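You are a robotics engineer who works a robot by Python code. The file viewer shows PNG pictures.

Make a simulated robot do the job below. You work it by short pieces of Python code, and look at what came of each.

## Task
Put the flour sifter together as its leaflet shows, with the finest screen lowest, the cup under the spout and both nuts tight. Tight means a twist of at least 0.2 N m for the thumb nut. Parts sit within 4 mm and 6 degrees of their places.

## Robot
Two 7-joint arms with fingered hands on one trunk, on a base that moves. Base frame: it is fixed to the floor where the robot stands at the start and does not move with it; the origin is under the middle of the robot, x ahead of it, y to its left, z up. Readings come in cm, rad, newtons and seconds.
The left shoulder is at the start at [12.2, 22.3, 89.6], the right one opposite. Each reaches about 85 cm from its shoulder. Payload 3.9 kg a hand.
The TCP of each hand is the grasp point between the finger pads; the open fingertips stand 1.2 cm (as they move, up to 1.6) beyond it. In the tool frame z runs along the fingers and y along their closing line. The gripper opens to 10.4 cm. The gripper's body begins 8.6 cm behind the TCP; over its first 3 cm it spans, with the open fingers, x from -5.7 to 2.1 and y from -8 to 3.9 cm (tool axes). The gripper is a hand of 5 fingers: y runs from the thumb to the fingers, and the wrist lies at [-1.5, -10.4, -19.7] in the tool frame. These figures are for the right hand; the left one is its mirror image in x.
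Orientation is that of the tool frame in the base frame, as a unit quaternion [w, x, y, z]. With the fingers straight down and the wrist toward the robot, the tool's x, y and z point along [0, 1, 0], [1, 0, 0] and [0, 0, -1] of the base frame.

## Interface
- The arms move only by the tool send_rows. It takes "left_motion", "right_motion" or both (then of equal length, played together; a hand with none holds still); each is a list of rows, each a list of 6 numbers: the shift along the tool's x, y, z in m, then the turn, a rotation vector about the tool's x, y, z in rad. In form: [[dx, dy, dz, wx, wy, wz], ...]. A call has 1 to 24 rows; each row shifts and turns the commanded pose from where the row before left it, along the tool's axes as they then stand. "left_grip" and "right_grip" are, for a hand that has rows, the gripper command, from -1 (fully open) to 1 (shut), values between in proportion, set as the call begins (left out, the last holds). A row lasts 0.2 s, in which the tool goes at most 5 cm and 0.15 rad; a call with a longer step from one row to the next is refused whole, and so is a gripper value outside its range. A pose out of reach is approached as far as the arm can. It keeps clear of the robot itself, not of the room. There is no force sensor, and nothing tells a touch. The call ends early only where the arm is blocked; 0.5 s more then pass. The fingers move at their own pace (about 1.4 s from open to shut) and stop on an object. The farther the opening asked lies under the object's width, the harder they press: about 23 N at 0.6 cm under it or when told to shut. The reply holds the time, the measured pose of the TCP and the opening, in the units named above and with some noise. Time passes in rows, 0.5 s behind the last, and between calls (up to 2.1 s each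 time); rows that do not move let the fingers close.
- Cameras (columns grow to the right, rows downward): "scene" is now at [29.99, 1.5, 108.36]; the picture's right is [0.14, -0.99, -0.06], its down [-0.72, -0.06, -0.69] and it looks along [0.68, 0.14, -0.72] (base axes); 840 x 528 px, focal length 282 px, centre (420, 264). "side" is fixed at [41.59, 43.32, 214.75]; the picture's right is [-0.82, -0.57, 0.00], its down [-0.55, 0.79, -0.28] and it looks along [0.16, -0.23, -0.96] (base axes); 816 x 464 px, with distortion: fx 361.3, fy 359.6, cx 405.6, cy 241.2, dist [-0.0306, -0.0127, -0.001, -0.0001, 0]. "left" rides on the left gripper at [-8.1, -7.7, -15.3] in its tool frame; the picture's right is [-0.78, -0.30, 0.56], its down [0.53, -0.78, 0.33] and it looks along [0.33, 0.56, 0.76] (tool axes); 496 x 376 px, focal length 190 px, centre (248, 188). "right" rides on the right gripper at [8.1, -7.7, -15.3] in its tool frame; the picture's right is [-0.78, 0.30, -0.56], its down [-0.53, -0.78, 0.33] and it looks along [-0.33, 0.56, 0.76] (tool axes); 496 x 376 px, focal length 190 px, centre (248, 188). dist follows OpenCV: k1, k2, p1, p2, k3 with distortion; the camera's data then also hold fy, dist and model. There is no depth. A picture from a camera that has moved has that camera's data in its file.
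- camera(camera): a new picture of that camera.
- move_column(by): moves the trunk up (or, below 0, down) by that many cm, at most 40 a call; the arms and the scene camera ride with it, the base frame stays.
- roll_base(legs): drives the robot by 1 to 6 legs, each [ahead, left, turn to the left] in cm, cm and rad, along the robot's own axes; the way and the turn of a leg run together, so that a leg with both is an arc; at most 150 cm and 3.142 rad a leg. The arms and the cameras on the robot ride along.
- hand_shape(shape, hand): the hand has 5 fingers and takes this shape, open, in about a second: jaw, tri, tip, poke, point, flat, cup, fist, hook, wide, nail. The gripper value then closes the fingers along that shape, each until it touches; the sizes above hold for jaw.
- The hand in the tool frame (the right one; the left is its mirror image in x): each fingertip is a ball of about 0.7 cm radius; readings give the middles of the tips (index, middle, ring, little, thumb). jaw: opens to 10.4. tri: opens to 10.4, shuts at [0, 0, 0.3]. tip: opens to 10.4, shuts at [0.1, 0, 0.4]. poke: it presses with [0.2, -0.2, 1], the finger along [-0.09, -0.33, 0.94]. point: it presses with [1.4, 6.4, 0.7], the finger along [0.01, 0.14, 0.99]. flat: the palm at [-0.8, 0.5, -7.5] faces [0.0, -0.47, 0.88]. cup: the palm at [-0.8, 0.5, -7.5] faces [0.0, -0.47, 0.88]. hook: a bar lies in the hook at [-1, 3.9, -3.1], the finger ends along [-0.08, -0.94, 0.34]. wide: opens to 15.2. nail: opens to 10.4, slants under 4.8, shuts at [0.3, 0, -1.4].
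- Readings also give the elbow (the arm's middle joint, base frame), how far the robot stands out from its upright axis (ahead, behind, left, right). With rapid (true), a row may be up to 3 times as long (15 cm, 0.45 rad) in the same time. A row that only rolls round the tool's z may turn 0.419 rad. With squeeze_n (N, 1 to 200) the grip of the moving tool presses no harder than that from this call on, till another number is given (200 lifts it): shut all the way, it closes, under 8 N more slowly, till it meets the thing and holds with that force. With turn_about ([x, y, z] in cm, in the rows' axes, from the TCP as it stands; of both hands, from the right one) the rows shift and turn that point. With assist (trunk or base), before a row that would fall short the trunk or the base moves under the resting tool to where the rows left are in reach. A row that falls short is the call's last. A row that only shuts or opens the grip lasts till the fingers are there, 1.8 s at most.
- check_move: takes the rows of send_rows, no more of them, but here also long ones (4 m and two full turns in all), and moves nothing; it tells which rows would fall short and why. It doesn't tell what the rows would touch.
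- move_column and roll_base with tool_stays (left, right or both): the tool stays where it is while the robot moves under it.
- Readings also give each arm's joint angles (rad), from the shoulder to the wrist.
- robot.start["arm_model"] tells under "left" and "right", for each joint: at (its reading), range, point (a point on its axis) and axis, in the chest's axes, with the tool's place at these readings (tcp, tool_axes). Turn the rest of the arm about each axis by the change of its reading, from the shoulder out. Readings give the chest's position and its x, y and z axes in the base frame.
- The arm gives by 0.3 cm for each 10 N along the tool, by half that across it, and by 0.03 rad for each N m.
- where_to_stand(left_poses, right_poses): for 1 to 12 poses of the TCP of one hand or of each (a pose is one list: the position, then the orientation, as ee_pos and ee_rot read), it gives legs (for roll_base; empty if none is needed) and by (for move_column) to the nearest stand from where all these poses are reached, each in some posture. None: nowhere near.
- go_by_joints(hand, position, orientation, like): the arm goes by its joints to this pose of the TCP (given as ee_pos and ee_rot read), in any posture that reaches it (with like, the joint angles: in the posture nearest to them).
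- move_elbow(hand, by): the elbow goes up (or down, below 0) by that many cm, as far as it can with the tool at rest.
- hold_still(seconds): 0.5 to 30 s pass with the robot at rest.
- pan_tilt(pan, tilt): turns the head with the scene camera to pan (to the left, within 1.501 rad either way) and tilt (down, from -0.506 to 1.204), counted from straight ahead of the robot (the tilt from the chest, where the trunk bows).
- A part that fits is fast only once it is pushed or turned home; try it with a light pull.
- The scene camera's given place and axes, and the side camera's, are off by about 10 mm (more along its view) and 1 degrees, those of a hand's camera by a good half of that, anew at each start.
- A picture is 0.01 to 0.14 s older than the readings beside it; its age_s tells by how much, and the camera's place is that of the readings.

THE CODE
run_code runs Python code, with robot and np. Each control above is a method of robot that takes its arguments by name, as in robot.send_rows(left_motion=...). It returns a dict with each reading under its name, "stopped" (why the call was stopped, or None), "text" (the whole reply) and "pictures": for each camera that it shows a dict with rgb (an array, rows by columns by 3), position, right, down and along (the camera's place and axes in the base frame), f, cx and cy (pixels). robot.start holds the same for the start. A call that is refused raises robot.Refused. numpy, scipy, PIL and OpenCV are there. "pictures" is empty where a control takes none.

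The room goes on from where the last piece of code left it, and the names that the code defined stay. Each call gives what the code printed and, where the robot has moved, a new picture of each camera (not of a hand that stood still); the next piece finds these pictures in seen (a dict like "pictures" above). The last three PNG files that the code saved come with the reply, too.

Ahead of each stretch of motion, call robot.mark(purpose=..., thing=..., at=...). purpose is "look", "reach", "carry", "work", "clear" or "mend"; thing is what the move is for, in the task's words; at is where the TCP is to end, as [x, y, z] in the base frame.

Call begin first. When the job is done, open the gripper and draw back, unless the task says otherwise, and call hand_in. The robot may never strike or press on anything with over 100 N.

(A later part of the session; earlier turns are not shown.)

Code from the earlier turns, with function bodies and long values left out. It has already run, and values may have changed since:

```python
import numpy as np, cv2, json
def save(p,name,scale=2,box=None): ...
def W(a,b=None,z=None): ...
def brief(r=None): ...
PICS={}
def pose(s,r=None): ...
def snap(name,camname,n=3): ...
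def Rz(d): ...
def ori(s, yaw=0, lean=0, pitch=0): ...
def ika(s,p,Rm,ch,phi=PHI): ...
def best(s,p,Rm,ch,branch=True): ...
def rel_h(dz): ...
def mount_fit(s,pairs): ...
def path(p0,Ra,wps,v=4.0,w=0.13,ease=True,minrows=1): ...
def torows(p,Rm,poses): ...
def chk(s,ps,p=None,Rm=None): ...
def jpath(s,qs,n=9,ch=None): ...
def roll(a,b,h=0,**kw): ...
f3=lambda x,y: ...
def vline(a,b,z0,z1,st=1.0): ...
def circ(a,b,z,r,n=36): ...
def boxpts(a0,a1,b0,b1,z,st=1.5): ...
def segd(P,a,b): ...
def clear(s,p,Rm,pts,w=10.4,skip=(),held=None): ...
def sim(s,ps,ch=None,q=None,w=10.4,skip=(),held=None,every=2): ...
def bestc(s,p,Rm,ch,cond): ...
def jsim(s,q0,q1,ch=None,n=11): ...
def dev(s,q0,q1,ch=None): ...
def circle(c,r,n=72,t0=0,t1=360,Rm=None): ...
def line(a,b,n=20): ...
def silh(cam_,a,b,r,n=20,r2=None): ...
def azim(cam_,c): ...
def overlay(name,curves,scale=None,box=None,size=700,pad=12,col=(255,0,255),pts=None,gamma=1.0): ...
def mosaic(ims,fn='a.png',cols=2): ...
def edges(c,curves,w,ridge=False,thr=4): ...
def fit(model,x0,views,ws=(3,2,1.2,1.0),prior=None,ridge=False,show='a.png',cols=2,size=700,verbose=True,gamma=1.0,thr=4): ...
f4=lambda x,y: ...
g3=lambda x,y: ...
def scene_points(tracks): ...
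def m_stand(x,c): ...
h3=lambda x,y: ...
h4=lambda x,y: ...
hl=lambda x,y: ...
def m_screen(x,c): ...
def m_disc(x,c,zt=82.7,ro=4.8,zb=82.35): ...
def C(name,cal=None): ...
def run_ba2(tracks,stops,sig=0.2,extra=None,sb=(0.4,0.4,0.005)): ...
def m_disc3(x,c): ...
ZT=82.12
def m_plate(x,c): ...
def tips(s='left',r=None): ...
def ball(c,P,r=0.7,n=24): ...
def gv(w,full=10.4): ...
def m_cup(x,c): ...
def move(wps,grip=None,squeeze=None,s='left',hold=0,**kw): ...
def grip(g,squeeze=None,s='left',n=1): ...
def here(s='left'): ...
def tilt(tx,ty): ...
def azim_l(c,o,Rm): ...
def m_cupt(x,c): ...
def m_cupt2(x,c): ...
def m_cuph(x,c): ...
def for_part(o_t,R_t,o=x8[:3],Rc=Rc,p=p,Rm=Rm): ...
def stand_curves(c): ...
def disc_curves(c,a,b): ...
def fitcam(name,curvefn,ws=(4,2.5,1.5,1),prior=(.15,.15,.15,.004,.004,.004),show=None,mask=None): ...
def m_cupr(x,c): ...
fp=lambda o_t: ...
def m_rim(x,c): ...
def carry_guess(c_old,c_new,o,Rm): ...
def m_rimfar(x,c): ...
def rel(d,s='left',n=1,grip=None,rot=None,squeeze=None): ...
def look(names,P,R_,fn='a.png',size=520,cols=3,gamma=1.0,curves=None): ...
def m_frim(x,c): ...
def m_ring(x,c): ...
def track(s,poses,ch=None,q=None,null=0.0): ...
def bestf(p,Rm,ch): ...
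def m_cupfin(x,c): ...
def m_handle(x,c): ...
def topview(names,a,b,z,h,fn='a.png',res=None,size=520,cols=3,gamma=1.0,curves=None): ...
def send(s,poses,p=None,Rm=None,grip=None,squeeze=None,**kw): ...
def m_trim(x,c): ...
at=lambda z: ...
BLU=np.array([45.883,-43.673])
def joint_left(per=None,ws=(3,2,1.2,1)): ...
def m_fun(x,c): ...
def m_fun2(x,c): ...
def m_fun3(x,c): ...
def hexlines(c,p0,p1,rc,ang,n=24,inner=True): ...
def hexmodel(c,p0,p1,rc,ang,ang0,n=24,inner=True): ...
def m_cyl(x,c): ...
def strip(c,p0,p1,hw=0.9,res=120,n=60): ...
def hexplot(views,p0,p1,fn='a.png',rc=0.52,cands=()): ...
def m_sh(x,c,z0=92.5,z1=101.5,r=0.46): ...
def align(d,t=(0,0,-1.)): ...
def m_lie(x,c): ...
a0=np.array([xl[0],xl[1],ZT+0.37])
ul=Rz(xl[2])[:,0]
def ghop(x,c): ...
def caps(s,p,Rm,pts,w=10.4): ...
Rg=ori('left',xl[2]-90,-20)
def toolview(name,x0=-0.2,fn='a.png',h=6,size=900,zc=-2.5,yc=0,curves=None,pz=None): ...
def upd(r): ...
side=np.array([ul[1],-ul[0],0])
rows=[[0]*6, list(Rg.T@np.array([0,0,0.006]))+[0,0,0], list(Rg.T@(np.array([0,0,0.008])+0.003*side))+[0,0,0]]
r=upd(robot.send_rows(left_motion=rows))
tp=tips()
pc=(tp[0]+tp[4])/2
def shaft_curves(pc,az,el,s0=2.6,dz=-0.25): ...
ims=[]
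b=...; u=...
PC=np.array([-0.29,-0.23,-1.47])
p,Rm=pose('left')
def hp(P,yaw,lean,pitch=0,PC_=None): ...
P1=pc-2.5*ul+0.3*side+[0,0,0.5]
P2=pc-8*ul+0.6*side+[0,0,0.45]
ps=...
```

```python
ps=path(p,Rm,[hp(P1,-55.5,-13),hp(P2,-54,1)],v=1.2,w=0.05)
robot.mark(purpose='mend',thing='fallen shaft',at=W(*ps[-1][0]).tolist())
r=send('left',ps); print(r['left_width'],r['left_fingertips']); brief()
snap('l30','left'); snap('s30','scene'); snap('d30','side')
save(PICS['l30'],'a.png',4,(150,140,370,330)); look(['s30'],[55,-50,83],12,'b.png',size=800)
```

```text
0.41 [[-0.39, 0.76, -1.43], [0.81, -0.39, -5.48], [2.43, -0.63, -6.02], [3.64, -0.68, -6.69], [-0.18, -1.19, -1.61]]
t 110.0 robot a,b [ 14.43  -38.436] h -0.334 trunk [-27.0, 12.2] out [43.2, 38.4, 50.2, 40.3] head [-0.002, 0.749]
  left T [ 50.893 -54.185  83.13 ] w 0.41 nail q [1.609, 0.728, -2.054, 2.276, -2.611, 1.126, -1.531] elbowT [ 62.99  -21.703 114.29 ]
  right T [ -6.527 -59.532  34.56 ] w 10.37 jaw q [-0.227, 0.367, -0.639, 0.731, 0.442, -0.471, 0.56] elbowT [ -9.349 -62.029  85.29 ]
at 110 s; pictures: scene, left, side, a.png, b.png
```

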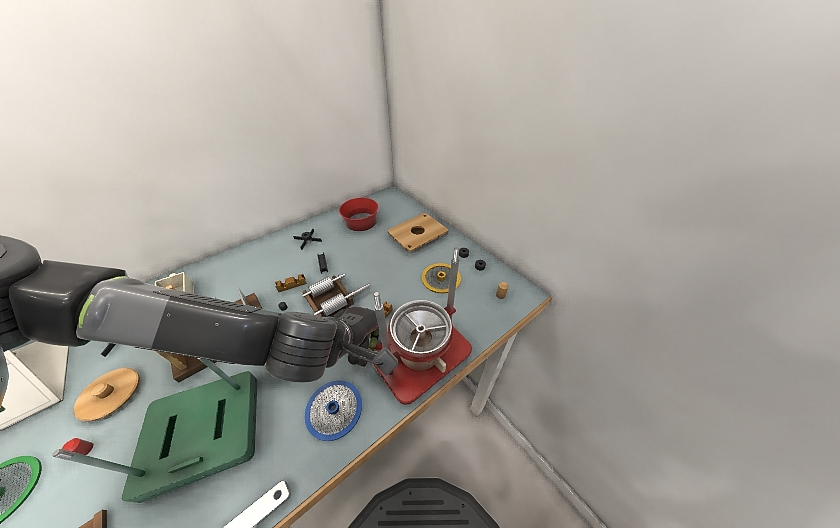

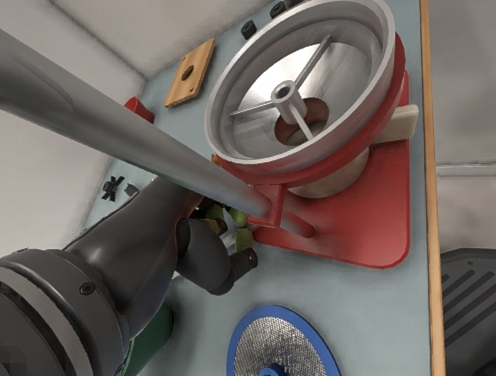

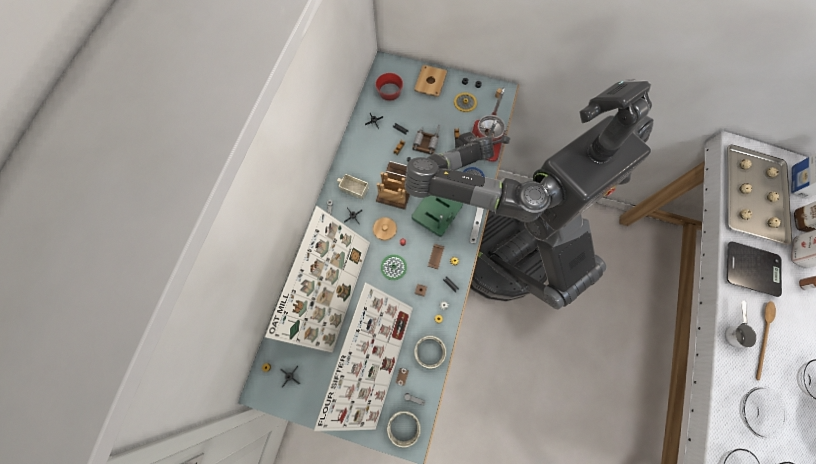

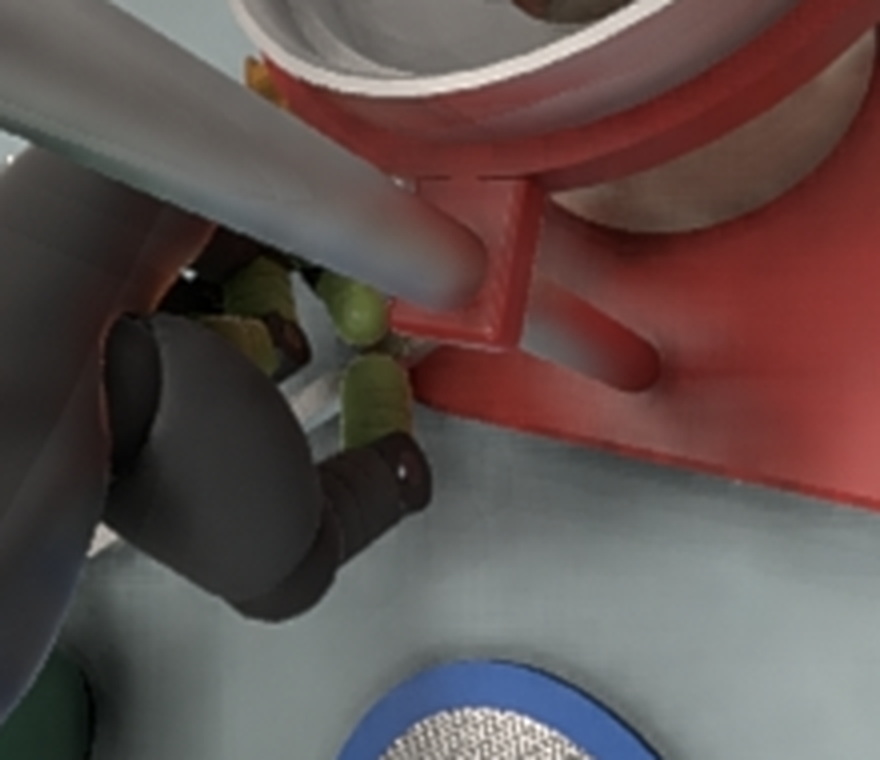

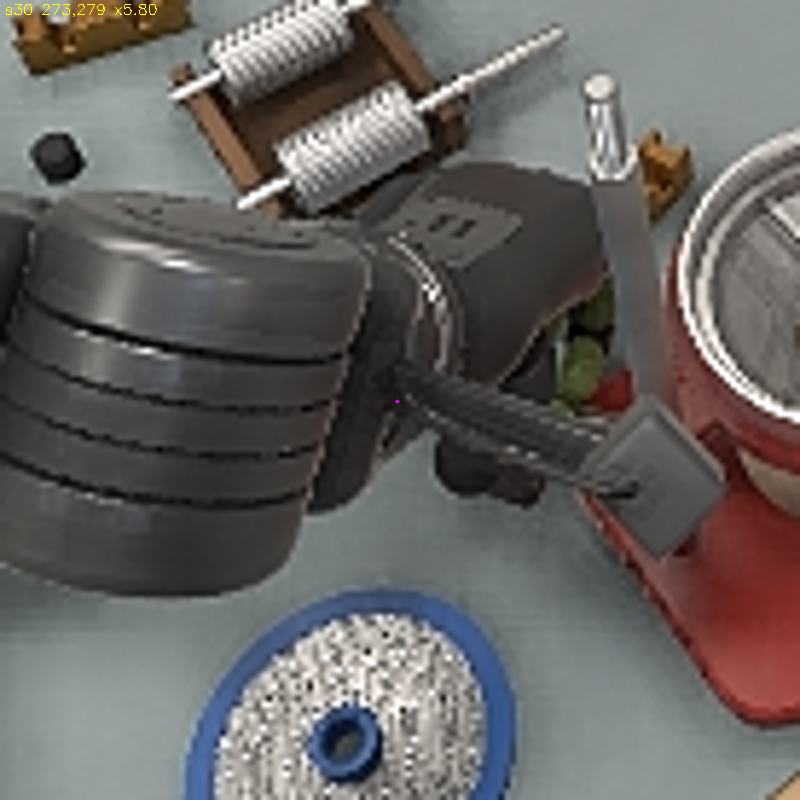

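```python
tp=tips(); pc=(tp[0]+tp[4])/2; print(pc)
ims=[]
for az in (34,36,38):
    b,u=shaft_curves(pc,az,-6.8,dz=-0.42)
    ims.append(overlay('l30',silh(C('l30'),b,b+17*u,0.42,40),box=(160,195,275,295),size=500))
mosaic(ims,'a.png',3)
p,Rm=pose('left')
for d,le in ((0,1),(0.8,6),(1.5,12),(2,15)):
    u2=Rz(36)[:,0]; P=pc-d*u2; pp,R_=hp(P,-54,le)
    q,e,pts=track('left',path(p,Rm,[(pp,R_)],v=1))[-1]
    print(d,le,[('%.2f'%x[0],x[1],x[2]) for x in clear('left',pp,R_,pts,0.7)[:4]])
for s_ in (8,9,10,11):
  for le in (-20,-28,-35):
    P=pc+s_*u2; P[2]=ZT+0.37+1.23*(13.5-s_)/13; pp,R_=hp(P,-54,le)
    q,e,pts=track('left',path(p,Rm,[(pp,R_)],v=1))[-1]
    print(s_,le,P.round(1),q.round(2),'%.3f'%e,[('%.2f'%x[0],x[1],x[2]) for x in clear('left',pp,R_,pts,1.9)[:4]])
```

```text
[ 50.556 -54.161  84.654]
0 1 [('1.61', 'palmI', 'sring'), ('1.90', 'cam', 'rodL'), ('2.54', 'wrist', 'rodL'), ('2.54', 'palmI', 'funnel')]
0.8 6 [('1.33', 'palmI', 'sring'), ('1.74', 'cam', 'rodL'), ('2.34', 'palmI', 'funnel'), ('2.55', 'wrist', 'rodL')]
1.5 12 [('1.24', 'palmI', 'sring'), ('1.48', 'cam', 'rodL'), ('2.34', 'palmI', 'funnel'), ('2.81', 'wrist', 'rodL')]
2 15 [('1.06', 'palmI', 'sring'), ('1.44', 'cam', 'rodL'), ('2.21', 'palmI', 'funnel'), ('2.65', 'thumb', 'rodL')]
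8 -20 [ 57.  -49.5  83. ] [ 1.66  0.71 -2.19  2.23 -2.67  1.33 -1.67] 0.000 [('0.98', 'ring', 'ghopper'), ('1.57', 'cam', 'rodL'), ('1.91', 'little', 'rollers'), ('2.25', 'wrist', 'ghopper')]
8 -28 [ 57.  -49.5  83. ] [ 1.66  0.6  -2.22  2.22 -2.67  1.47 -1.66] 0.000 [('1.39', 'cam', 'rodL'), ('1.58', 'ring', 'ghopper'), ('2.57', 'little', 'rollers'), ('2.60', 'cam', 'sring')]
8 -35 [ 57.  -49.5  83. ] [ 1.65  0.51 -2.24  2.2  -2.65  1.59 -1.66] 0.000 [('1.49', 'cam', 'rodL'), ('2.15', 'ring', 'ghopper'), ('2.30', 'fore', 'rodL'), ('2.38', 'cam', 'sring')]
9 -20 [ 57.8 -48.9  82.9] [ 1.67  0.74 -2.2   2.23 -2.68  1.3  -1.69] 0.000 [('0.21', 'ring', 'ghopper'), ('1.16', 'little', 'rollers'), ('1.48', 'wrist', 'ghopper'), ('1.86', 'little', 'ghopper')]
9 -28 [ 57.8 -48.9  82.9] [ 1.67  0.64 -2.23  2.22 -2.68  1.45 -1.68] 0.000 [('0.75', 'ring', 'ghopper'), ('1.49', 'cam', 'rodL'), ('1.89', 'little', 'rollers'), ('2.10', 'little', 'ghopper')]
9 -35 [ 57.8 -48.9  82.9] [ 1.66  0.54 -2.25  2.2  -2.67  1.57 -1.68] 0.000 [('1.30', 'ring', 'ghopper'), ('1.38', 'cam', 'rodL'), ('2.40', 'little', 'rollers'), ('2.43', 'little', 'ghopper')]
10 -20 [ 58.6 -48.3  82.8] [ 1.67  0.77 -2.21  2.22 -2.69  1.27 -1.71] 0.000 [('-0.43', 'ring', 'ghopper'), ('0.49', 'little', 'rollers'), ('0.78', 'wrist', 'ghopper'), ('1.53', 'little', 'ghopper')]
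10 -28 [ 58.6 -48.3  82.8] [ 1.67  0.67 -2.24  2.22 -2.7   1.43 -1.7 ] 0.000 [('-0.02', 'ring', 'ghopper'), ('1.15', 'little', 'rollers'), ('1.41', 'wrist', 'ghopper'), ('1.66', 'little', 'ghopper')]
10 -35 [ 58.6 -48.3  82.8] [ 1.66  0.58 -2.26  2.2  -2.69  1.55 -1.69] 0.000 [('0.50', 'ring', 'ghopper'), ('1.49', 'cam', 'rodL'), ('1.68', 'little', 'rollers'), ('1.92', 'little', 'ghopper')]
11 -20 [ 59.5 -47.7  82.7] [ 1.68  0.8  -2.22  2.22 -2.7   1.25 -1.73] 0.000 [('-0.67', 'ring', 'ghopper'), ('-0.10', 'little', 'rollers'), ('0.21', 'wrist', 'ghopper'), ('1.11', 'thumb', 'ghopper')]
11 -28 [ 59.5 -47.7  82.7] [ 1.67  0.7  -2.25  2.21 -2.71  1.4  -1.72] 0.000 [('-0.64', 'ring', 'ghopper'), ('0.42', 'little', 'rollers'), ('0.65', 'wrist', 'ghopper'), ('1.37', 'little', 'ghopper')]
11 -35 [ 59.5 -47.7  82.7] [ 1.67  0.61 -2.27  2.2  -2.71  1.53 -1.71] 0.000 [('-0.25', 'ring', 'ghopper'), ('0.93', 'little', 'rollers'), ('1.15', 'wrist', 'ghopper'), ('1.51', 'little', 'ghopper')]
at 110 s; pictures: a.png
```

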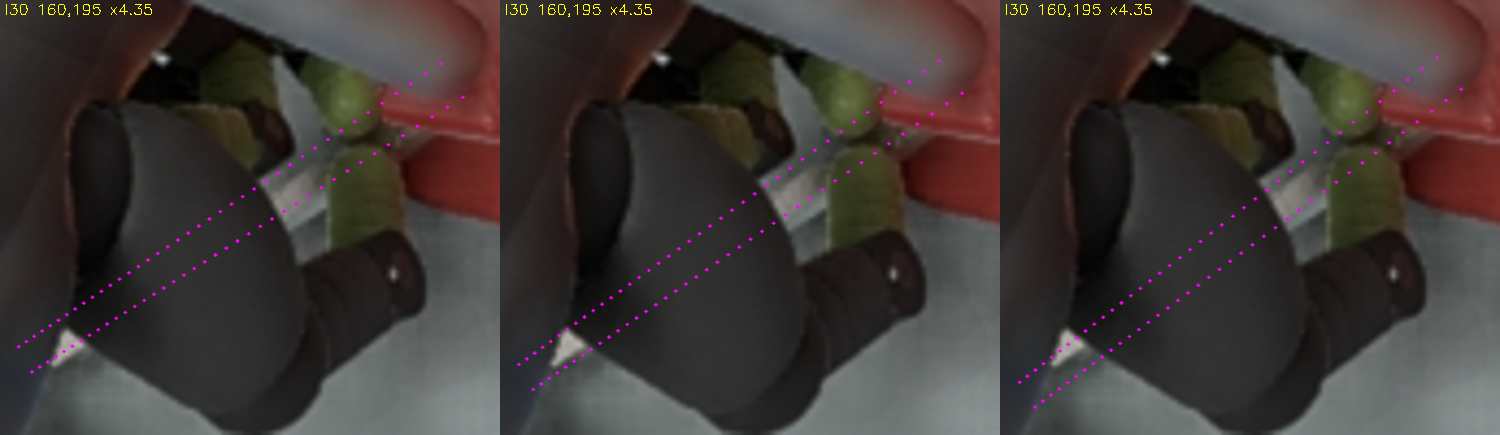

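```python
u2=Rz(35)[:,0]
P3=pc-1.5*u2+[0,0,-0.08]
ps=path(p,Rm,[hp(P3,-54.5,11)],v=0.8,w=0.07)
robot.mark(purpose='mend',thing='fallen shaft',at=W(*ps[-1][0]).tolist())
r=send('left',ps); print(r['left_width'],r['left_fingertips'])
snap('l31','left')
r=grip(gv(2.6)); brief()
snap('l32','left'); snap('s32','scene')
mosaic([overlay(n,[np.array([pc,pc])],box=(150,170,300,320),size=600) for n in ('l31','l32')],'a.png')
```

```text
0.41 [[-0.39, 0.76, -1.43], [0.77, -0.19, -5.39], [2.44, -0.54, -6.05], [3.64, -0.68, -6.69], [-0.18, -1.19, -1.61]]
width 2.61 [[-0.2, 1.99, -1.41], [0.88, -0.4, -4.75], [2.49, -0.78, -5.56], [3.67, -0.82, -6.13], [-0.2, -2.11, -1.5]]
t 113.6 robot a,b [ 14.43  -38.436] h -0.334 trunk [-27.0, 12.2] out [43.9, 38.4, 51.7, 40.3] head [-0.002, 0.749]
  left T [ 49.199 -55.224  82.87 ] w 2.61 nail q [1.553, 0.791, -2.018, 2.258, -2.634, 0.958, -1.494] elbowT [ 62.701 -19.91  112.83 ]
  right T [ -6.517 -59.535  34.56 ] w 10.37 jaw q [-0.227, 0.367, -0.639, 0.731, 0.442, -0.471, 0.56] elbowT [ -9.349 -62.029  85.29 ]
at 114 s; pictures: scene, left, side, a.png
```

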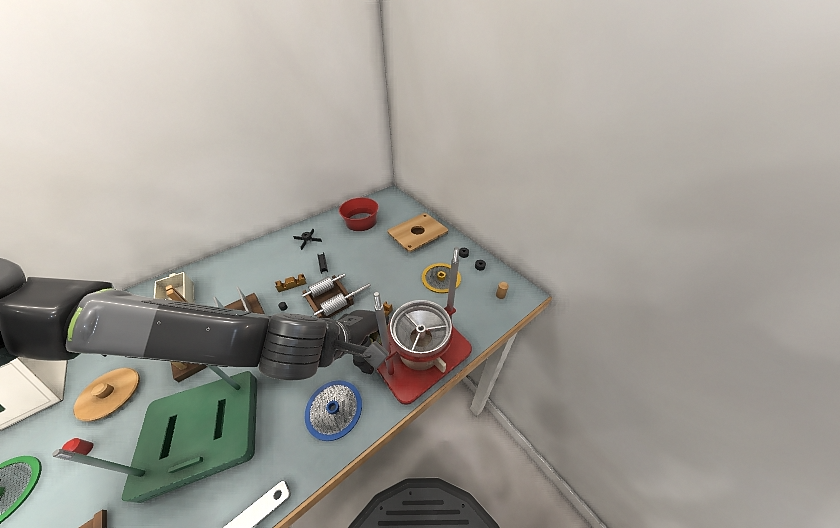

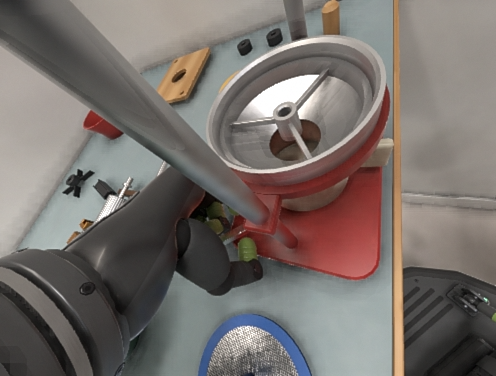

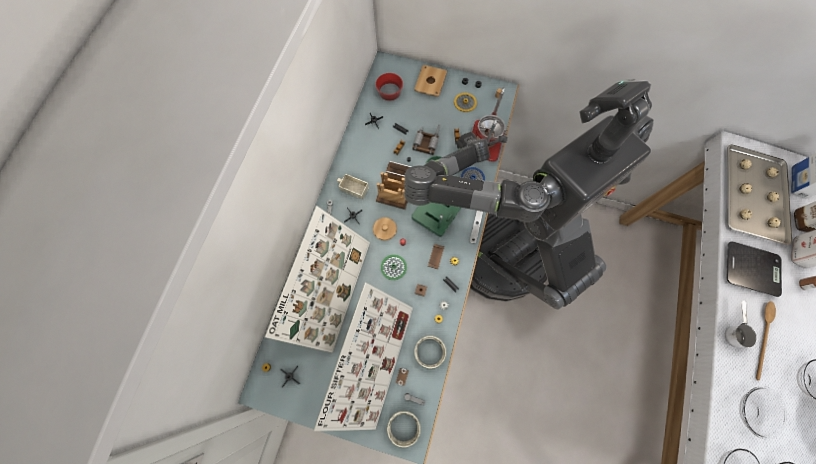

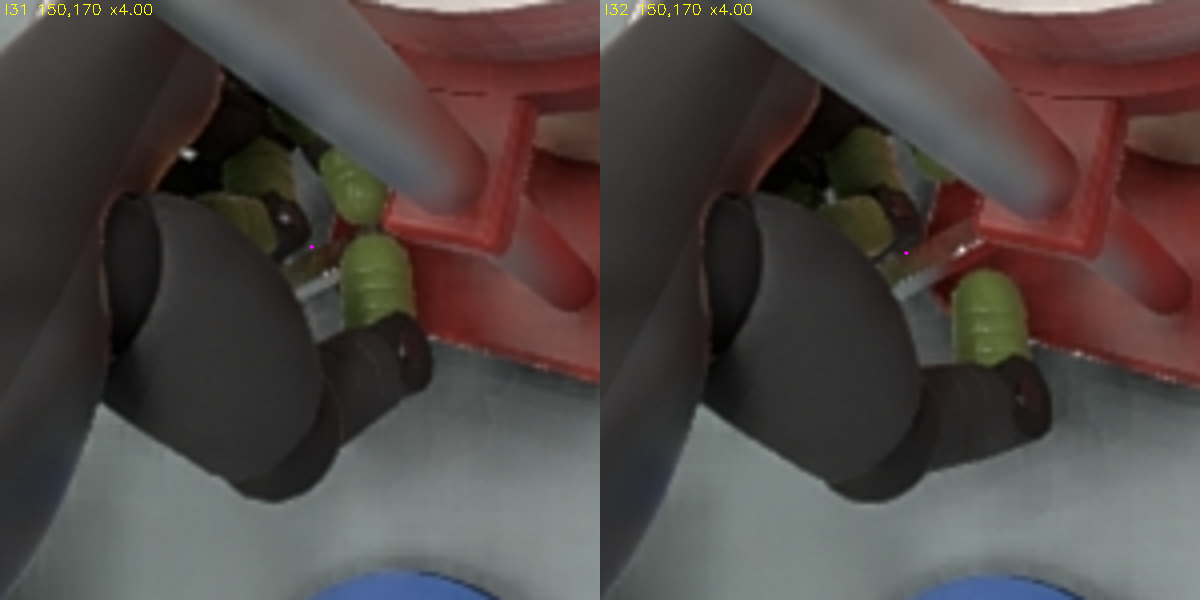

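```python
tp=tips(); pc3=(tp[0]+tp[4])/2; print(pc3)
PC=np.array([-0.29,-0.1,-1.43])
p,Rm=pose('left')
Pt=P3+11.0*u2; Pt[2]=ZT+0.72; print(Pt)
wps=[hp(P3+3*u2+[0,0,0.3],-54.5,3),hp(P3+7.5*u2+[0,0,-0.1],-55,-19),hp(Pt+[0,0,1.0],-55,-35)]
ps=path(p,Rm,wps,v=2,w=0.1); sim('left',ps,w=2.6,every=1)
pp,R_=hp(Pt,-55,-35); q,e,pts=track('left',ps+[(pp,R_)])[-1]; print([('%.2f'%x[0],x[1],x[2]) for x in clear('left',pp,R_,pts,2.6)[:6]]); print(chk('left',ps))
```

```text
[ 49.227 -55.136  84.337]
[ 58.338 -48.712  82.84 ]
0 [ 50. -55.  83.] [ 1.58  0.79 -2.03  2.26 -2.61  0.98 -1.52]  el [ 63. -20. 113.] 1.7 cam-rodL
1 [ 52. -54.  83.] [ 1.61  0.8  -2.05  2.27 -2.6   1.02 -1.56]  el [ 63. -19. 114.] 1.6 cam-rodL
2 [ 53. -53.  83.] [ 1.64  0.79 -2.07  2.27 -2.6   1.09 -1.59]  el [ 63. -20. 115.] 1.6 cam-rodL
3 [ 54. -52.  83.] [ 1.66  0.76 -2.09  2.27 -2.6   1.17 -1.62]  el [ 63. -21. 115.] 1.6 cam-rodL
4 [ 55. -51.  83.] [ 1.67  0.73 -2.12  2.27 -2.61  1.25 -1.64]  el [ 63. -22. 116.] 1.6 cam-rodL
5 [ 56. -51.  83.] [ 1.68  0.69 -2.14  2.27 -2.62  1.32 -1.66]  el [ 63. -23. 116.] 1.6 cam-rodL
6 [ 57. -50.  83.] [ 1.68  0.66 -2.17  2.26 -2.63  1.39 -1.67]  el [ 63. -24. 116.] 1.6 cam-rodL
7 [ 58. -49.  83.] [ 1.69  0.63 -2.2   2.25 -2.65  1.46 -1.69]  el [ 63. -25. 116.] 1.6 cam-rodL
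8 [ 59. -49.  83.] [ 1.68  0.59 -2.23  2.23 -2.67  1.53 -1.71]  el [ 63. -26. 116.] 1.5 ring-ghopper
9 [ 59. -48.  83.] [ 1.68  0.58 -2.25  2.22 -2.68  1.56 -1.71]  el [ 63. -27. 116.] 1.2 ring-ghopper
[('0.92', 'ring', 'ghopper'), ('1.63', 'cam', 'rodL'), ('2.05', 'little', 'rollers'), ('2.25', 'little', 'ghopper'), ('2.42', 'wrist', 'ghopper'), ('2.90', 'thumb', 'ghopper')]
every row is in reach
at 114 s; pictures: scene, side
```

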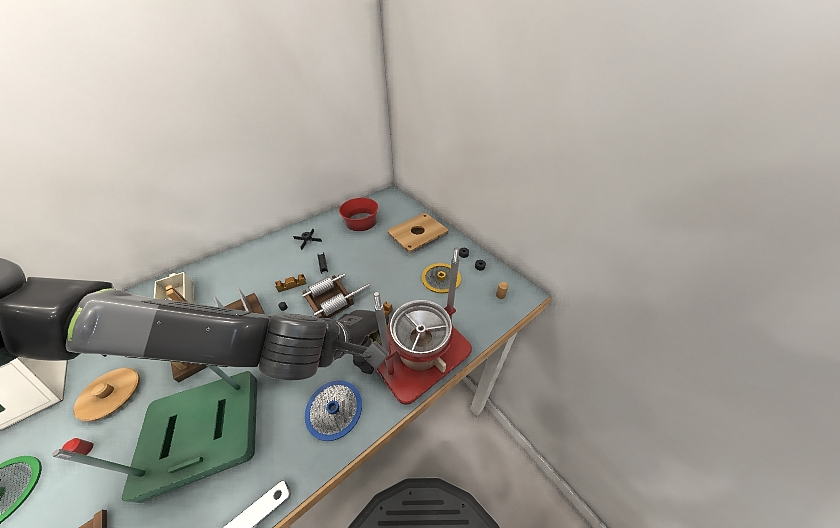

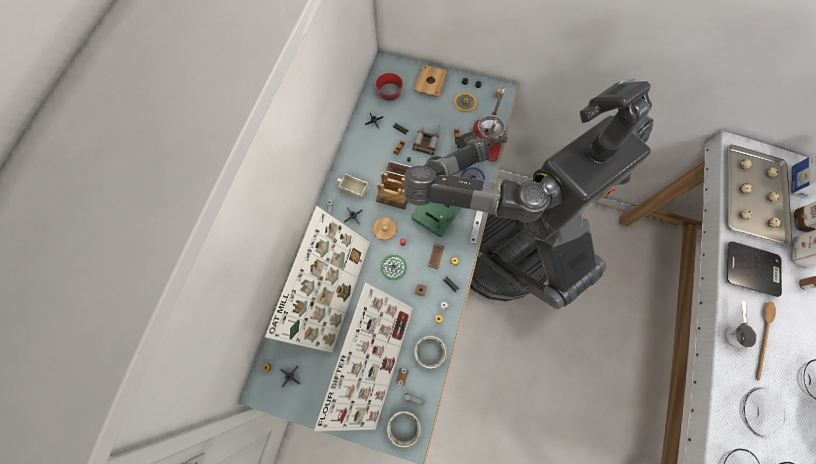

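```python
robot.mark(purpose='mend',thing='fallen shaft',at=W(*pp).tolist())
r=send('left',ps); brief(); print(r['left_fingertips'])
snap('l33','left'); snap('s33','scene')
tp=tips(); print(tp)
save(PICS['l33'],'a.png',3,(130,90,430,340)); look(['s33'],[55,-50,83],12,'b.png',size=800)
```

```text
t 116.0 robot a,b [ 14.43  -38.436] h -0.334 trunk [-27.0, 12.2] out [46.7, 38.4, 46.6, 40.4] head [-0.002, 0.749]
  left T [ 59.348 -48.092  82.87 ] w 2.61 nail q [1.695, 0.581, -2.262, 2.229, -2.676, 1.552, -1.696] elbowT [ 62.513 -26.687 116.22 ]
  right T [ -6.517 -59.535  34.56 ] w 10.37 jaw q [-0.23, 0.37, -0.637, 0.738, 0.438, -0.475, 0.564] elbowT [ -9.368 -61.864  85.07 ]
[[-0.2, 1.99, -1.41], [0.88, -0.4, -4.75], [2.49, -0.78, -5.56], [3.67, -0.82, -6.13], [-0.2, -2.11, -1.5]]
[[ 59.709 -50.272  83.92 ]
 [ 57.491 -48.906  87.273]
 [ 57.97  -48.094  88.855]
 [ 58.471 -47.686  89.996]
 [ 57.293 -46.96   83.983]]
at 116 s; pictures: scene, left, side, a.png, b.png
```

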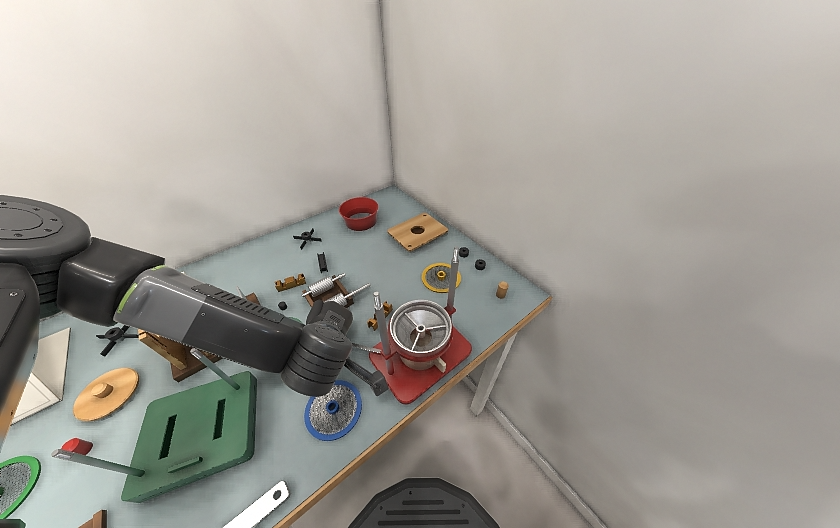

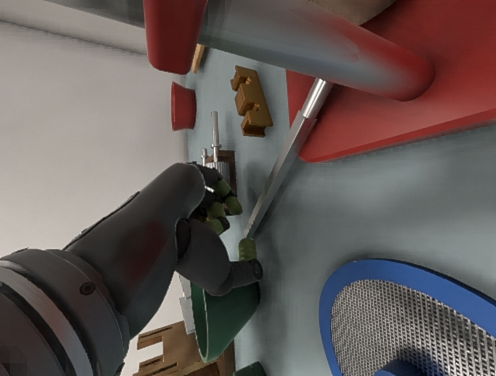

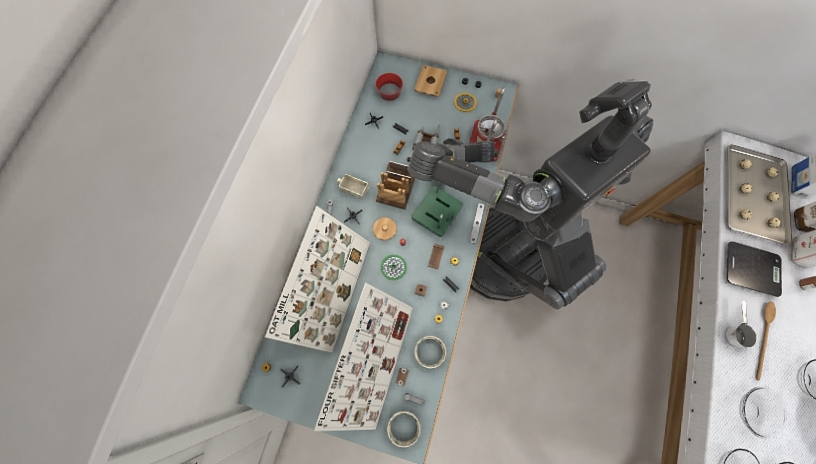

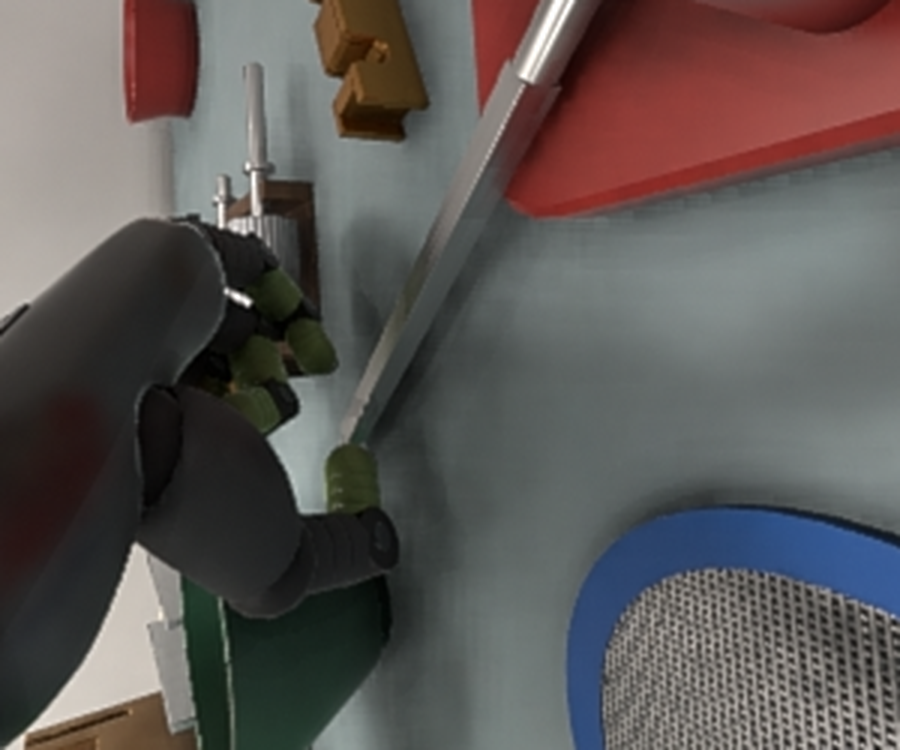

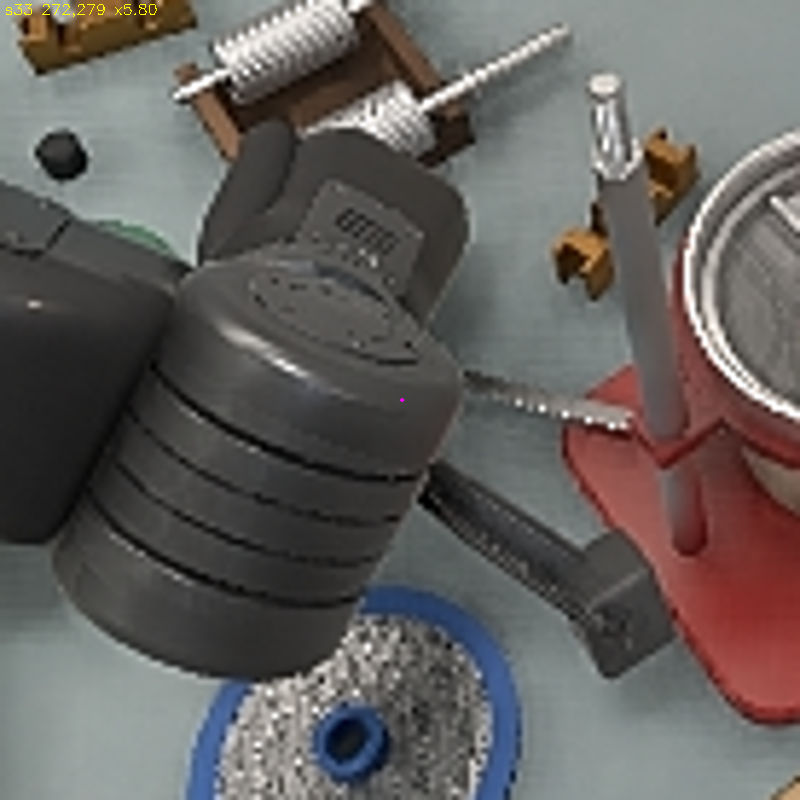

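```python
def sq_edges(c,o,u,n,s0,s1,h,N=30,all3=False):
    m=np.cross(u,n); E=[line(o+s0*u+h*(i*n+j*m),o+s1*u+h*(i*n+j*m),N) for i,j in((1,1),(1,-1),(-1,-1),(-1,1))]
    v=np.cross(u,o-c['position']); v/=np.linalg.norm(v)
    k=[((e[0]-c['position'])@v)/np.linalg.norm(np.cross(u,e[0]-c['position'])) for e in E]; i0,i1=int(np.argmin(k)),int(np.argmax(k))
    out=[E[i0],E[i1]]
    if all3:
        d=[np.linalg.norm(np.cross(u,e[0]-c['position'])) for e in E]; j=int(np.argmin(d))
        if j not in(i0,i1): out.append(E[j])
    return out
def m_sq(x,c):
    o=x[:3]; u=Rz(x[3])@np.array([np.cos(np.radians(x[4])),0,np.sin(np.radians(x[4]))]); n=Rz(x[3])[:,1]
    if c['cam']=='scene': return sq_edges(c,o,u,n,1.0,6,x[5],14)
    return sq_edges(c,o,u,n,0.1,11.5,x[5],40,True)+silh(c,o-0.1*u,o-1.3*u,x[6],8)+[line(o+x[5]*(n+np.cross(u,n)),o+x[5]*(n-np.cross(u,n)),5)[1:-1]]
c33=fitcam('l33',lambda c:stand_curves(c)+disc_curves(c,*BLU[:2]),prior=(.05,.05,.05,.0015,.0015,.0015))
xs=fit(m_sq,[48.85,-55.45,83.93,35,-6,0.37,0.34],[c33,'s33'],ws=(4,3,2,1.2),prior=[.5,.5,.2,3,2,.05,.05],size=750)
```

```text
l33 dcam [-0.122 -0.16   0.101] [ 0.101 -0.106  0.016] res 0.12 38
fit [ 48.623 -55.534  84.147  34.711  -5.901   0.365   0.415] +- [0.053 0.027 0.048 0.589 0.523 0.003 0.005] res ['0.11/132', '0.30/27']
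at 116 s; pictures: a.png
```

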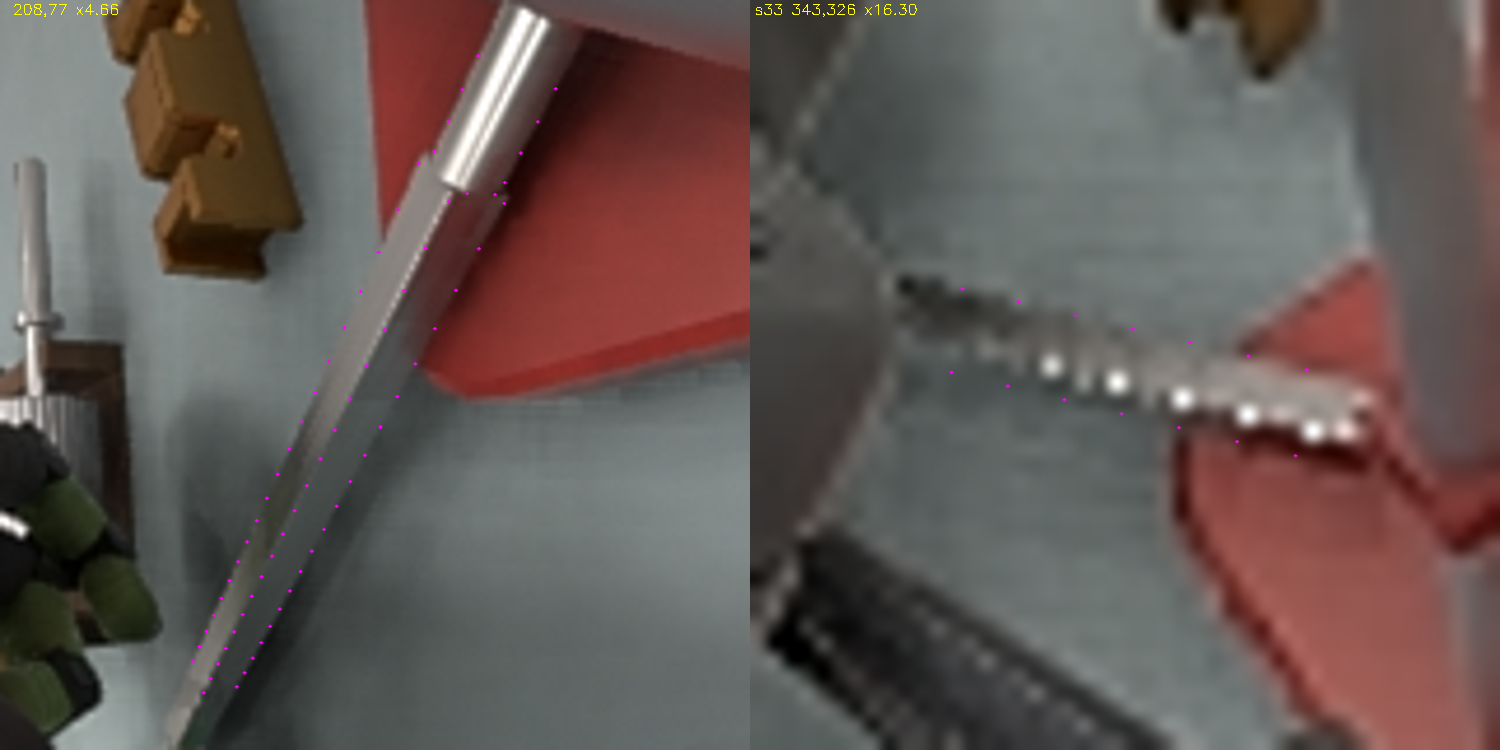

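```python
o=xs[:3]; u3=Rz(xs[3])@np.array([np.cos(np.radians(xs[4])),0,np.sin(np.radians(xs[4]))])
Pt=o+12.05*u3; Pt[2]=82.84; print(Pt)
pp,R_=hp(Pt,-55.2,-35)
r=move([(pp,R_)],v=0.6,grip=gv(1.8)); print(tips()[[0,4]],r['left_fingertips'])
r=grip(1,4); r=grip(1,4,n=2); print(tips()[[0,4]])
snap('l34','left'); save(PICS['l34'],'a.png',5,(170,130,350,300))
```

```text
[ 58.476 -48.709  82.84 ]
[[ 59.559 -50.349  82.746]
 [ 57.504 -47.429  82.986]] [[-0.34, 1.82, -1.39], [0.89, -0.43, -4.87], [2.49, -0.64, -5.59], [3.63, -0.81, -6.33], [-0.21, -1.75, -1.61]]
width 0.54 [[-0.45, 0.81, -1.45], [0.93, -0.46, -4.98], [2.49, -0.7, -5.79], [3.6, -0.78, -6.49], [-0.2, -1.25, -1.62]]
width 0.42 [[-0.48, 0.67, -1.42], [0.84, -0.39, -5.27], [2.49, -0.63, -5.99], [3.73, -0.64, -6.56], [-0.27, -1.16, -1.57]]
[[ 58.79  -49.595  82.747]
 [ 57.815 -48.042  82.984]]
at 119 s; pictures: scene, left, side, a.png
```

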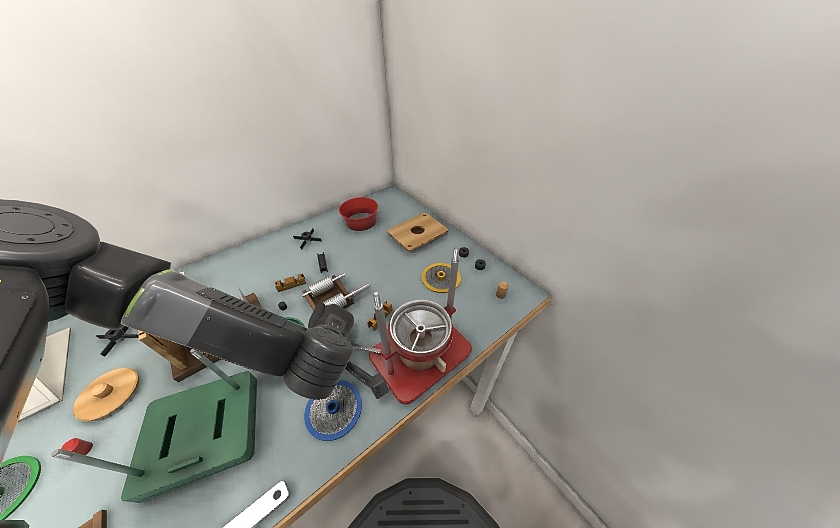

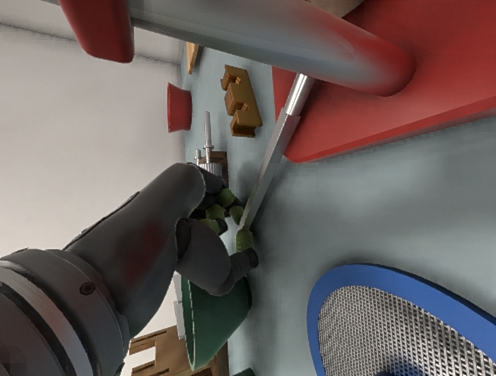

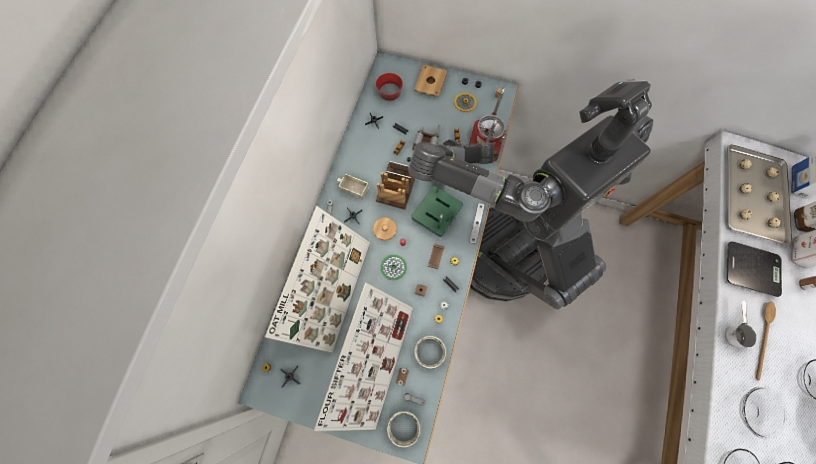

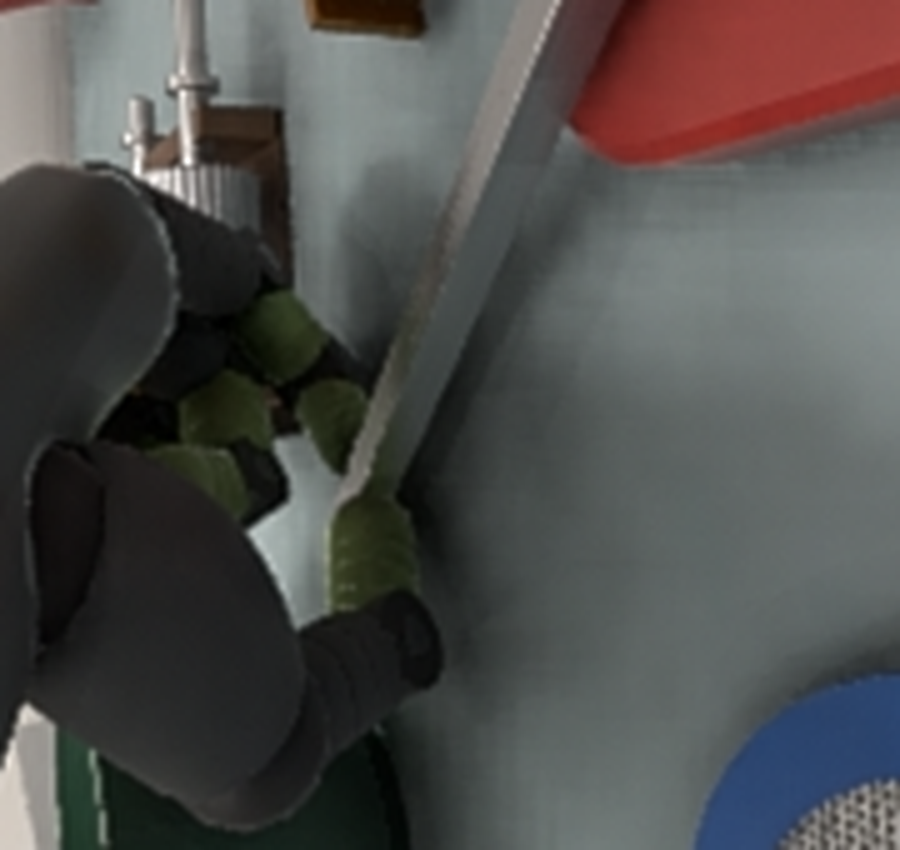

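```python
p,Rm=pose('left'); u2=Rz(34.8)[:,0]
ps=[(p+[0,0,z]-u2*0.06*z,Rm) for z in (0.6,1.4,2.4,3.5,4.5)]
robot.mark(purpose='mend',thing='fallen shaft',at=W(*ps[-1][0]).tolist())
r=send('left',ps); print(r['left_width'],r['left_fingertips']); print(tips()[[0,4]])
snap('l35','left'); snap('s35','scene'); save(PICS['l35'],'a.png',4,(170,110,420,320))
```

```text
0.26 [[-0.43, 0.72, -1.28], [0.84, -0.39, -5.27], [2.49, -0.63, -5.99], [3.73, -0.64, -6.56], [-0.22, -1.17, -1.48]]
[[ 58.73  -49.587  87.007]
 [ 57.696 -48.005  87.294]]
at 120 s; pictures: scene, left, side, a.png
```

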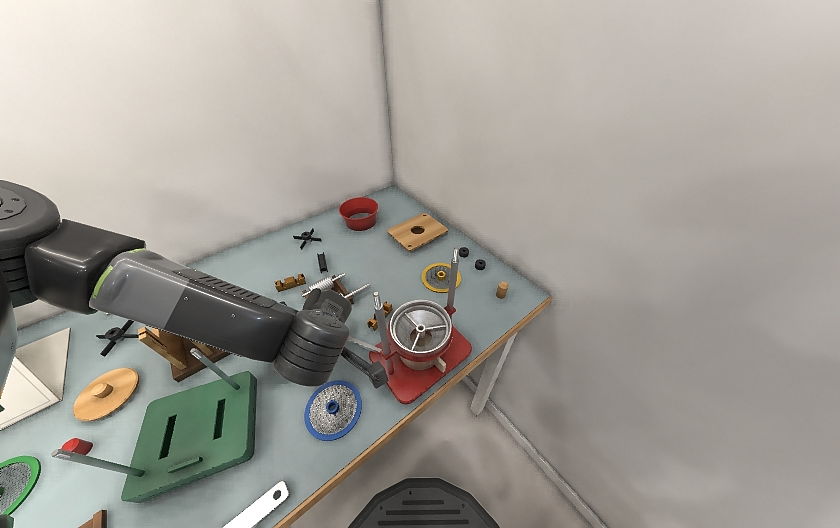

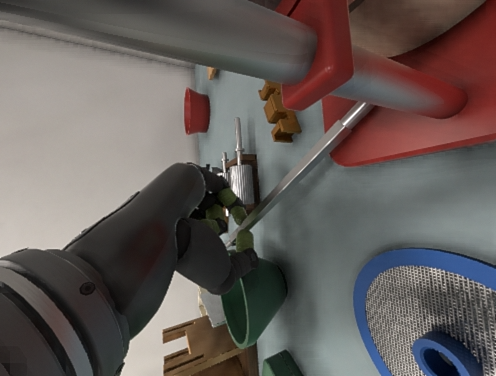

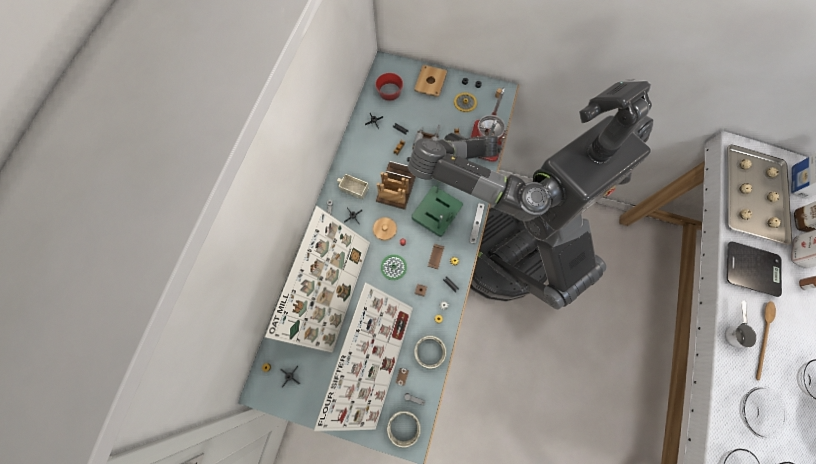

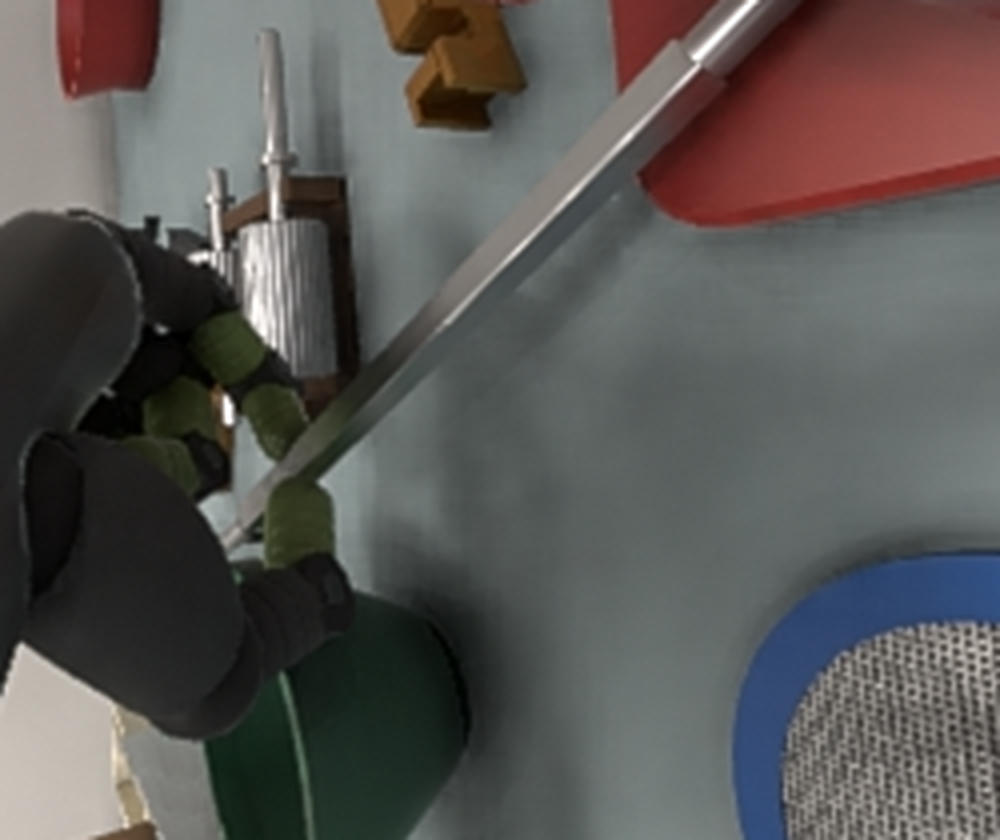

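```python
def m_sq2(x,c,s1=10.5):
    o=x[:3]; u=Rz(x[3])@np.array([np.cos(np.radians(x[4])),0,np.sin(np.radians(x[4]))]); n=Rz(x[3])[:,1]
    if c['cam']=='scene': return sq_edges(c,o,u,n,1.0,5,0.37,14)
    return sq_edges(c,o,u,n,0.1,s1,0.37,40,True)+silh(c,o-0.1*u,o-1.3*u,0.4,8)+[line(o+0.37*(n+np.cross(u,n)),o+0.37*(n-np.cross(u,n)),5)[1:-1]]
tp=tips(); pc=(tp[0]+tp[4])/2
x5=fit(m_sq2,[48.7,-55.5,84.2,35,14],['l35'],ws=(5,3,2,1.2),prior=[.3,.1,.3,1,3],size=750)
u=Rz(x5[3])@np.array([np.cos(np.radians(x5[4])),0,np.sin(np.radians(x5[4]))]); n=Rz(x5[3])[:,1]; d=pc-x5[:3]; print('pinch rel',d@u,d@n,d@np.cross(u,n))
p,Rm=pose('left'); PC=np.array([-0.33,-0.22,-1.38])
tip0=np.array([47.15,-56.55,83.7])
def arc(el,sl,le): 
    return hp(tip0+sl*u2+13.96*(np.cos(np.radians(el))*u2+[0,0,np.sin(np.radians(el))]),-55.2,le)
wps=[arc(30,0.5,-30),arc(45,1.2,-24),arc(60,2.2,-17),arc(70,2.8,-13)]
ps=path(p,Rm,wps,v=1.3,w=0.06); sim('left',ps,w=0.6,every=1)
```

```text
fit [ 48.495 -55.405  84.172  34.691  13.157] +- [0.058 0.028 0.074 0.542 0.764] res ['0.13/127']
pinch rel 12.121971009905185 -0.09730727005345134 0.22528734938494147
0 [ 59. -48.  87.] [ 1.79  0.6  -2.21  2.28 -2.57  1.55 -1.75]  el [ 62. -26. 119.] 1.5 cam-rodL
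1 [ 59. -49.  88.] [ 1.82  0.63 -2.18  2.3  -2.53  1.54 -1.77]  el [ 62. -25. 120.] 1.5 cam-rodL
2 [ 59. -49.  89.] [ 1.84  0.65 -2.15  2.32 -2.49  1.52 -1.78]  el [ 62. -24. 120.] 1.5 cam-rodL
3 [ 58. -49.  90.] [ 1.87  0.67 -2.13  2.33 -2.45  1.5  -1.79]  el [ 62. -23. 121.] 1.5 cam-rodL
4 [ 58. -49.  91.] [ 1.89  0.69 -2.1   2.34 -2.41  1.47 -1.8 ]  el [ 62. -23. 121.] 1.5 cam-rodL
5 [ 57. -50.  92.] [ 1.91  0.7  -2.07  2.35 -2.37  1.45 -1.8 ]  el [ 62. -22. 122.] 1.5 cam-rodL
6 [ 57. -50.  93.] [ 1.92  0.72 -2.04  2.35 -2.32  1.43 -1.8 ]  el [ 62. -22. 122.] 1.5 cam-rodL
7 [ 56. -51.  94.] [ 1.94  0.73 -2.    2.36 -2.28  1.4  -1.8 ]  el [ 62. -21. 123.] 1.6 cam-rodL
8 [ 55. -51.  95.] [ 1.95  0.74 -1.98  2.36 -2.24  1.38 -1.8 ]  el [ 62. -21. 123.] 1.7 cam-rodL
9 [ 54. -52.  95.] [ 1.95  0.74 -1.95  2.36 -2.21  1.36 -1.79]  el [ 62. -21. 123.] 2.0 cam-rodL
10 [ 54. -52.  96.] [ 1.95  0.74 -1.94  2.36 -2.19  1.35 -1.78]  el [ 62. -21. 123.] 2.3 cam-rodL
at 120 s; pictures: a.png
```

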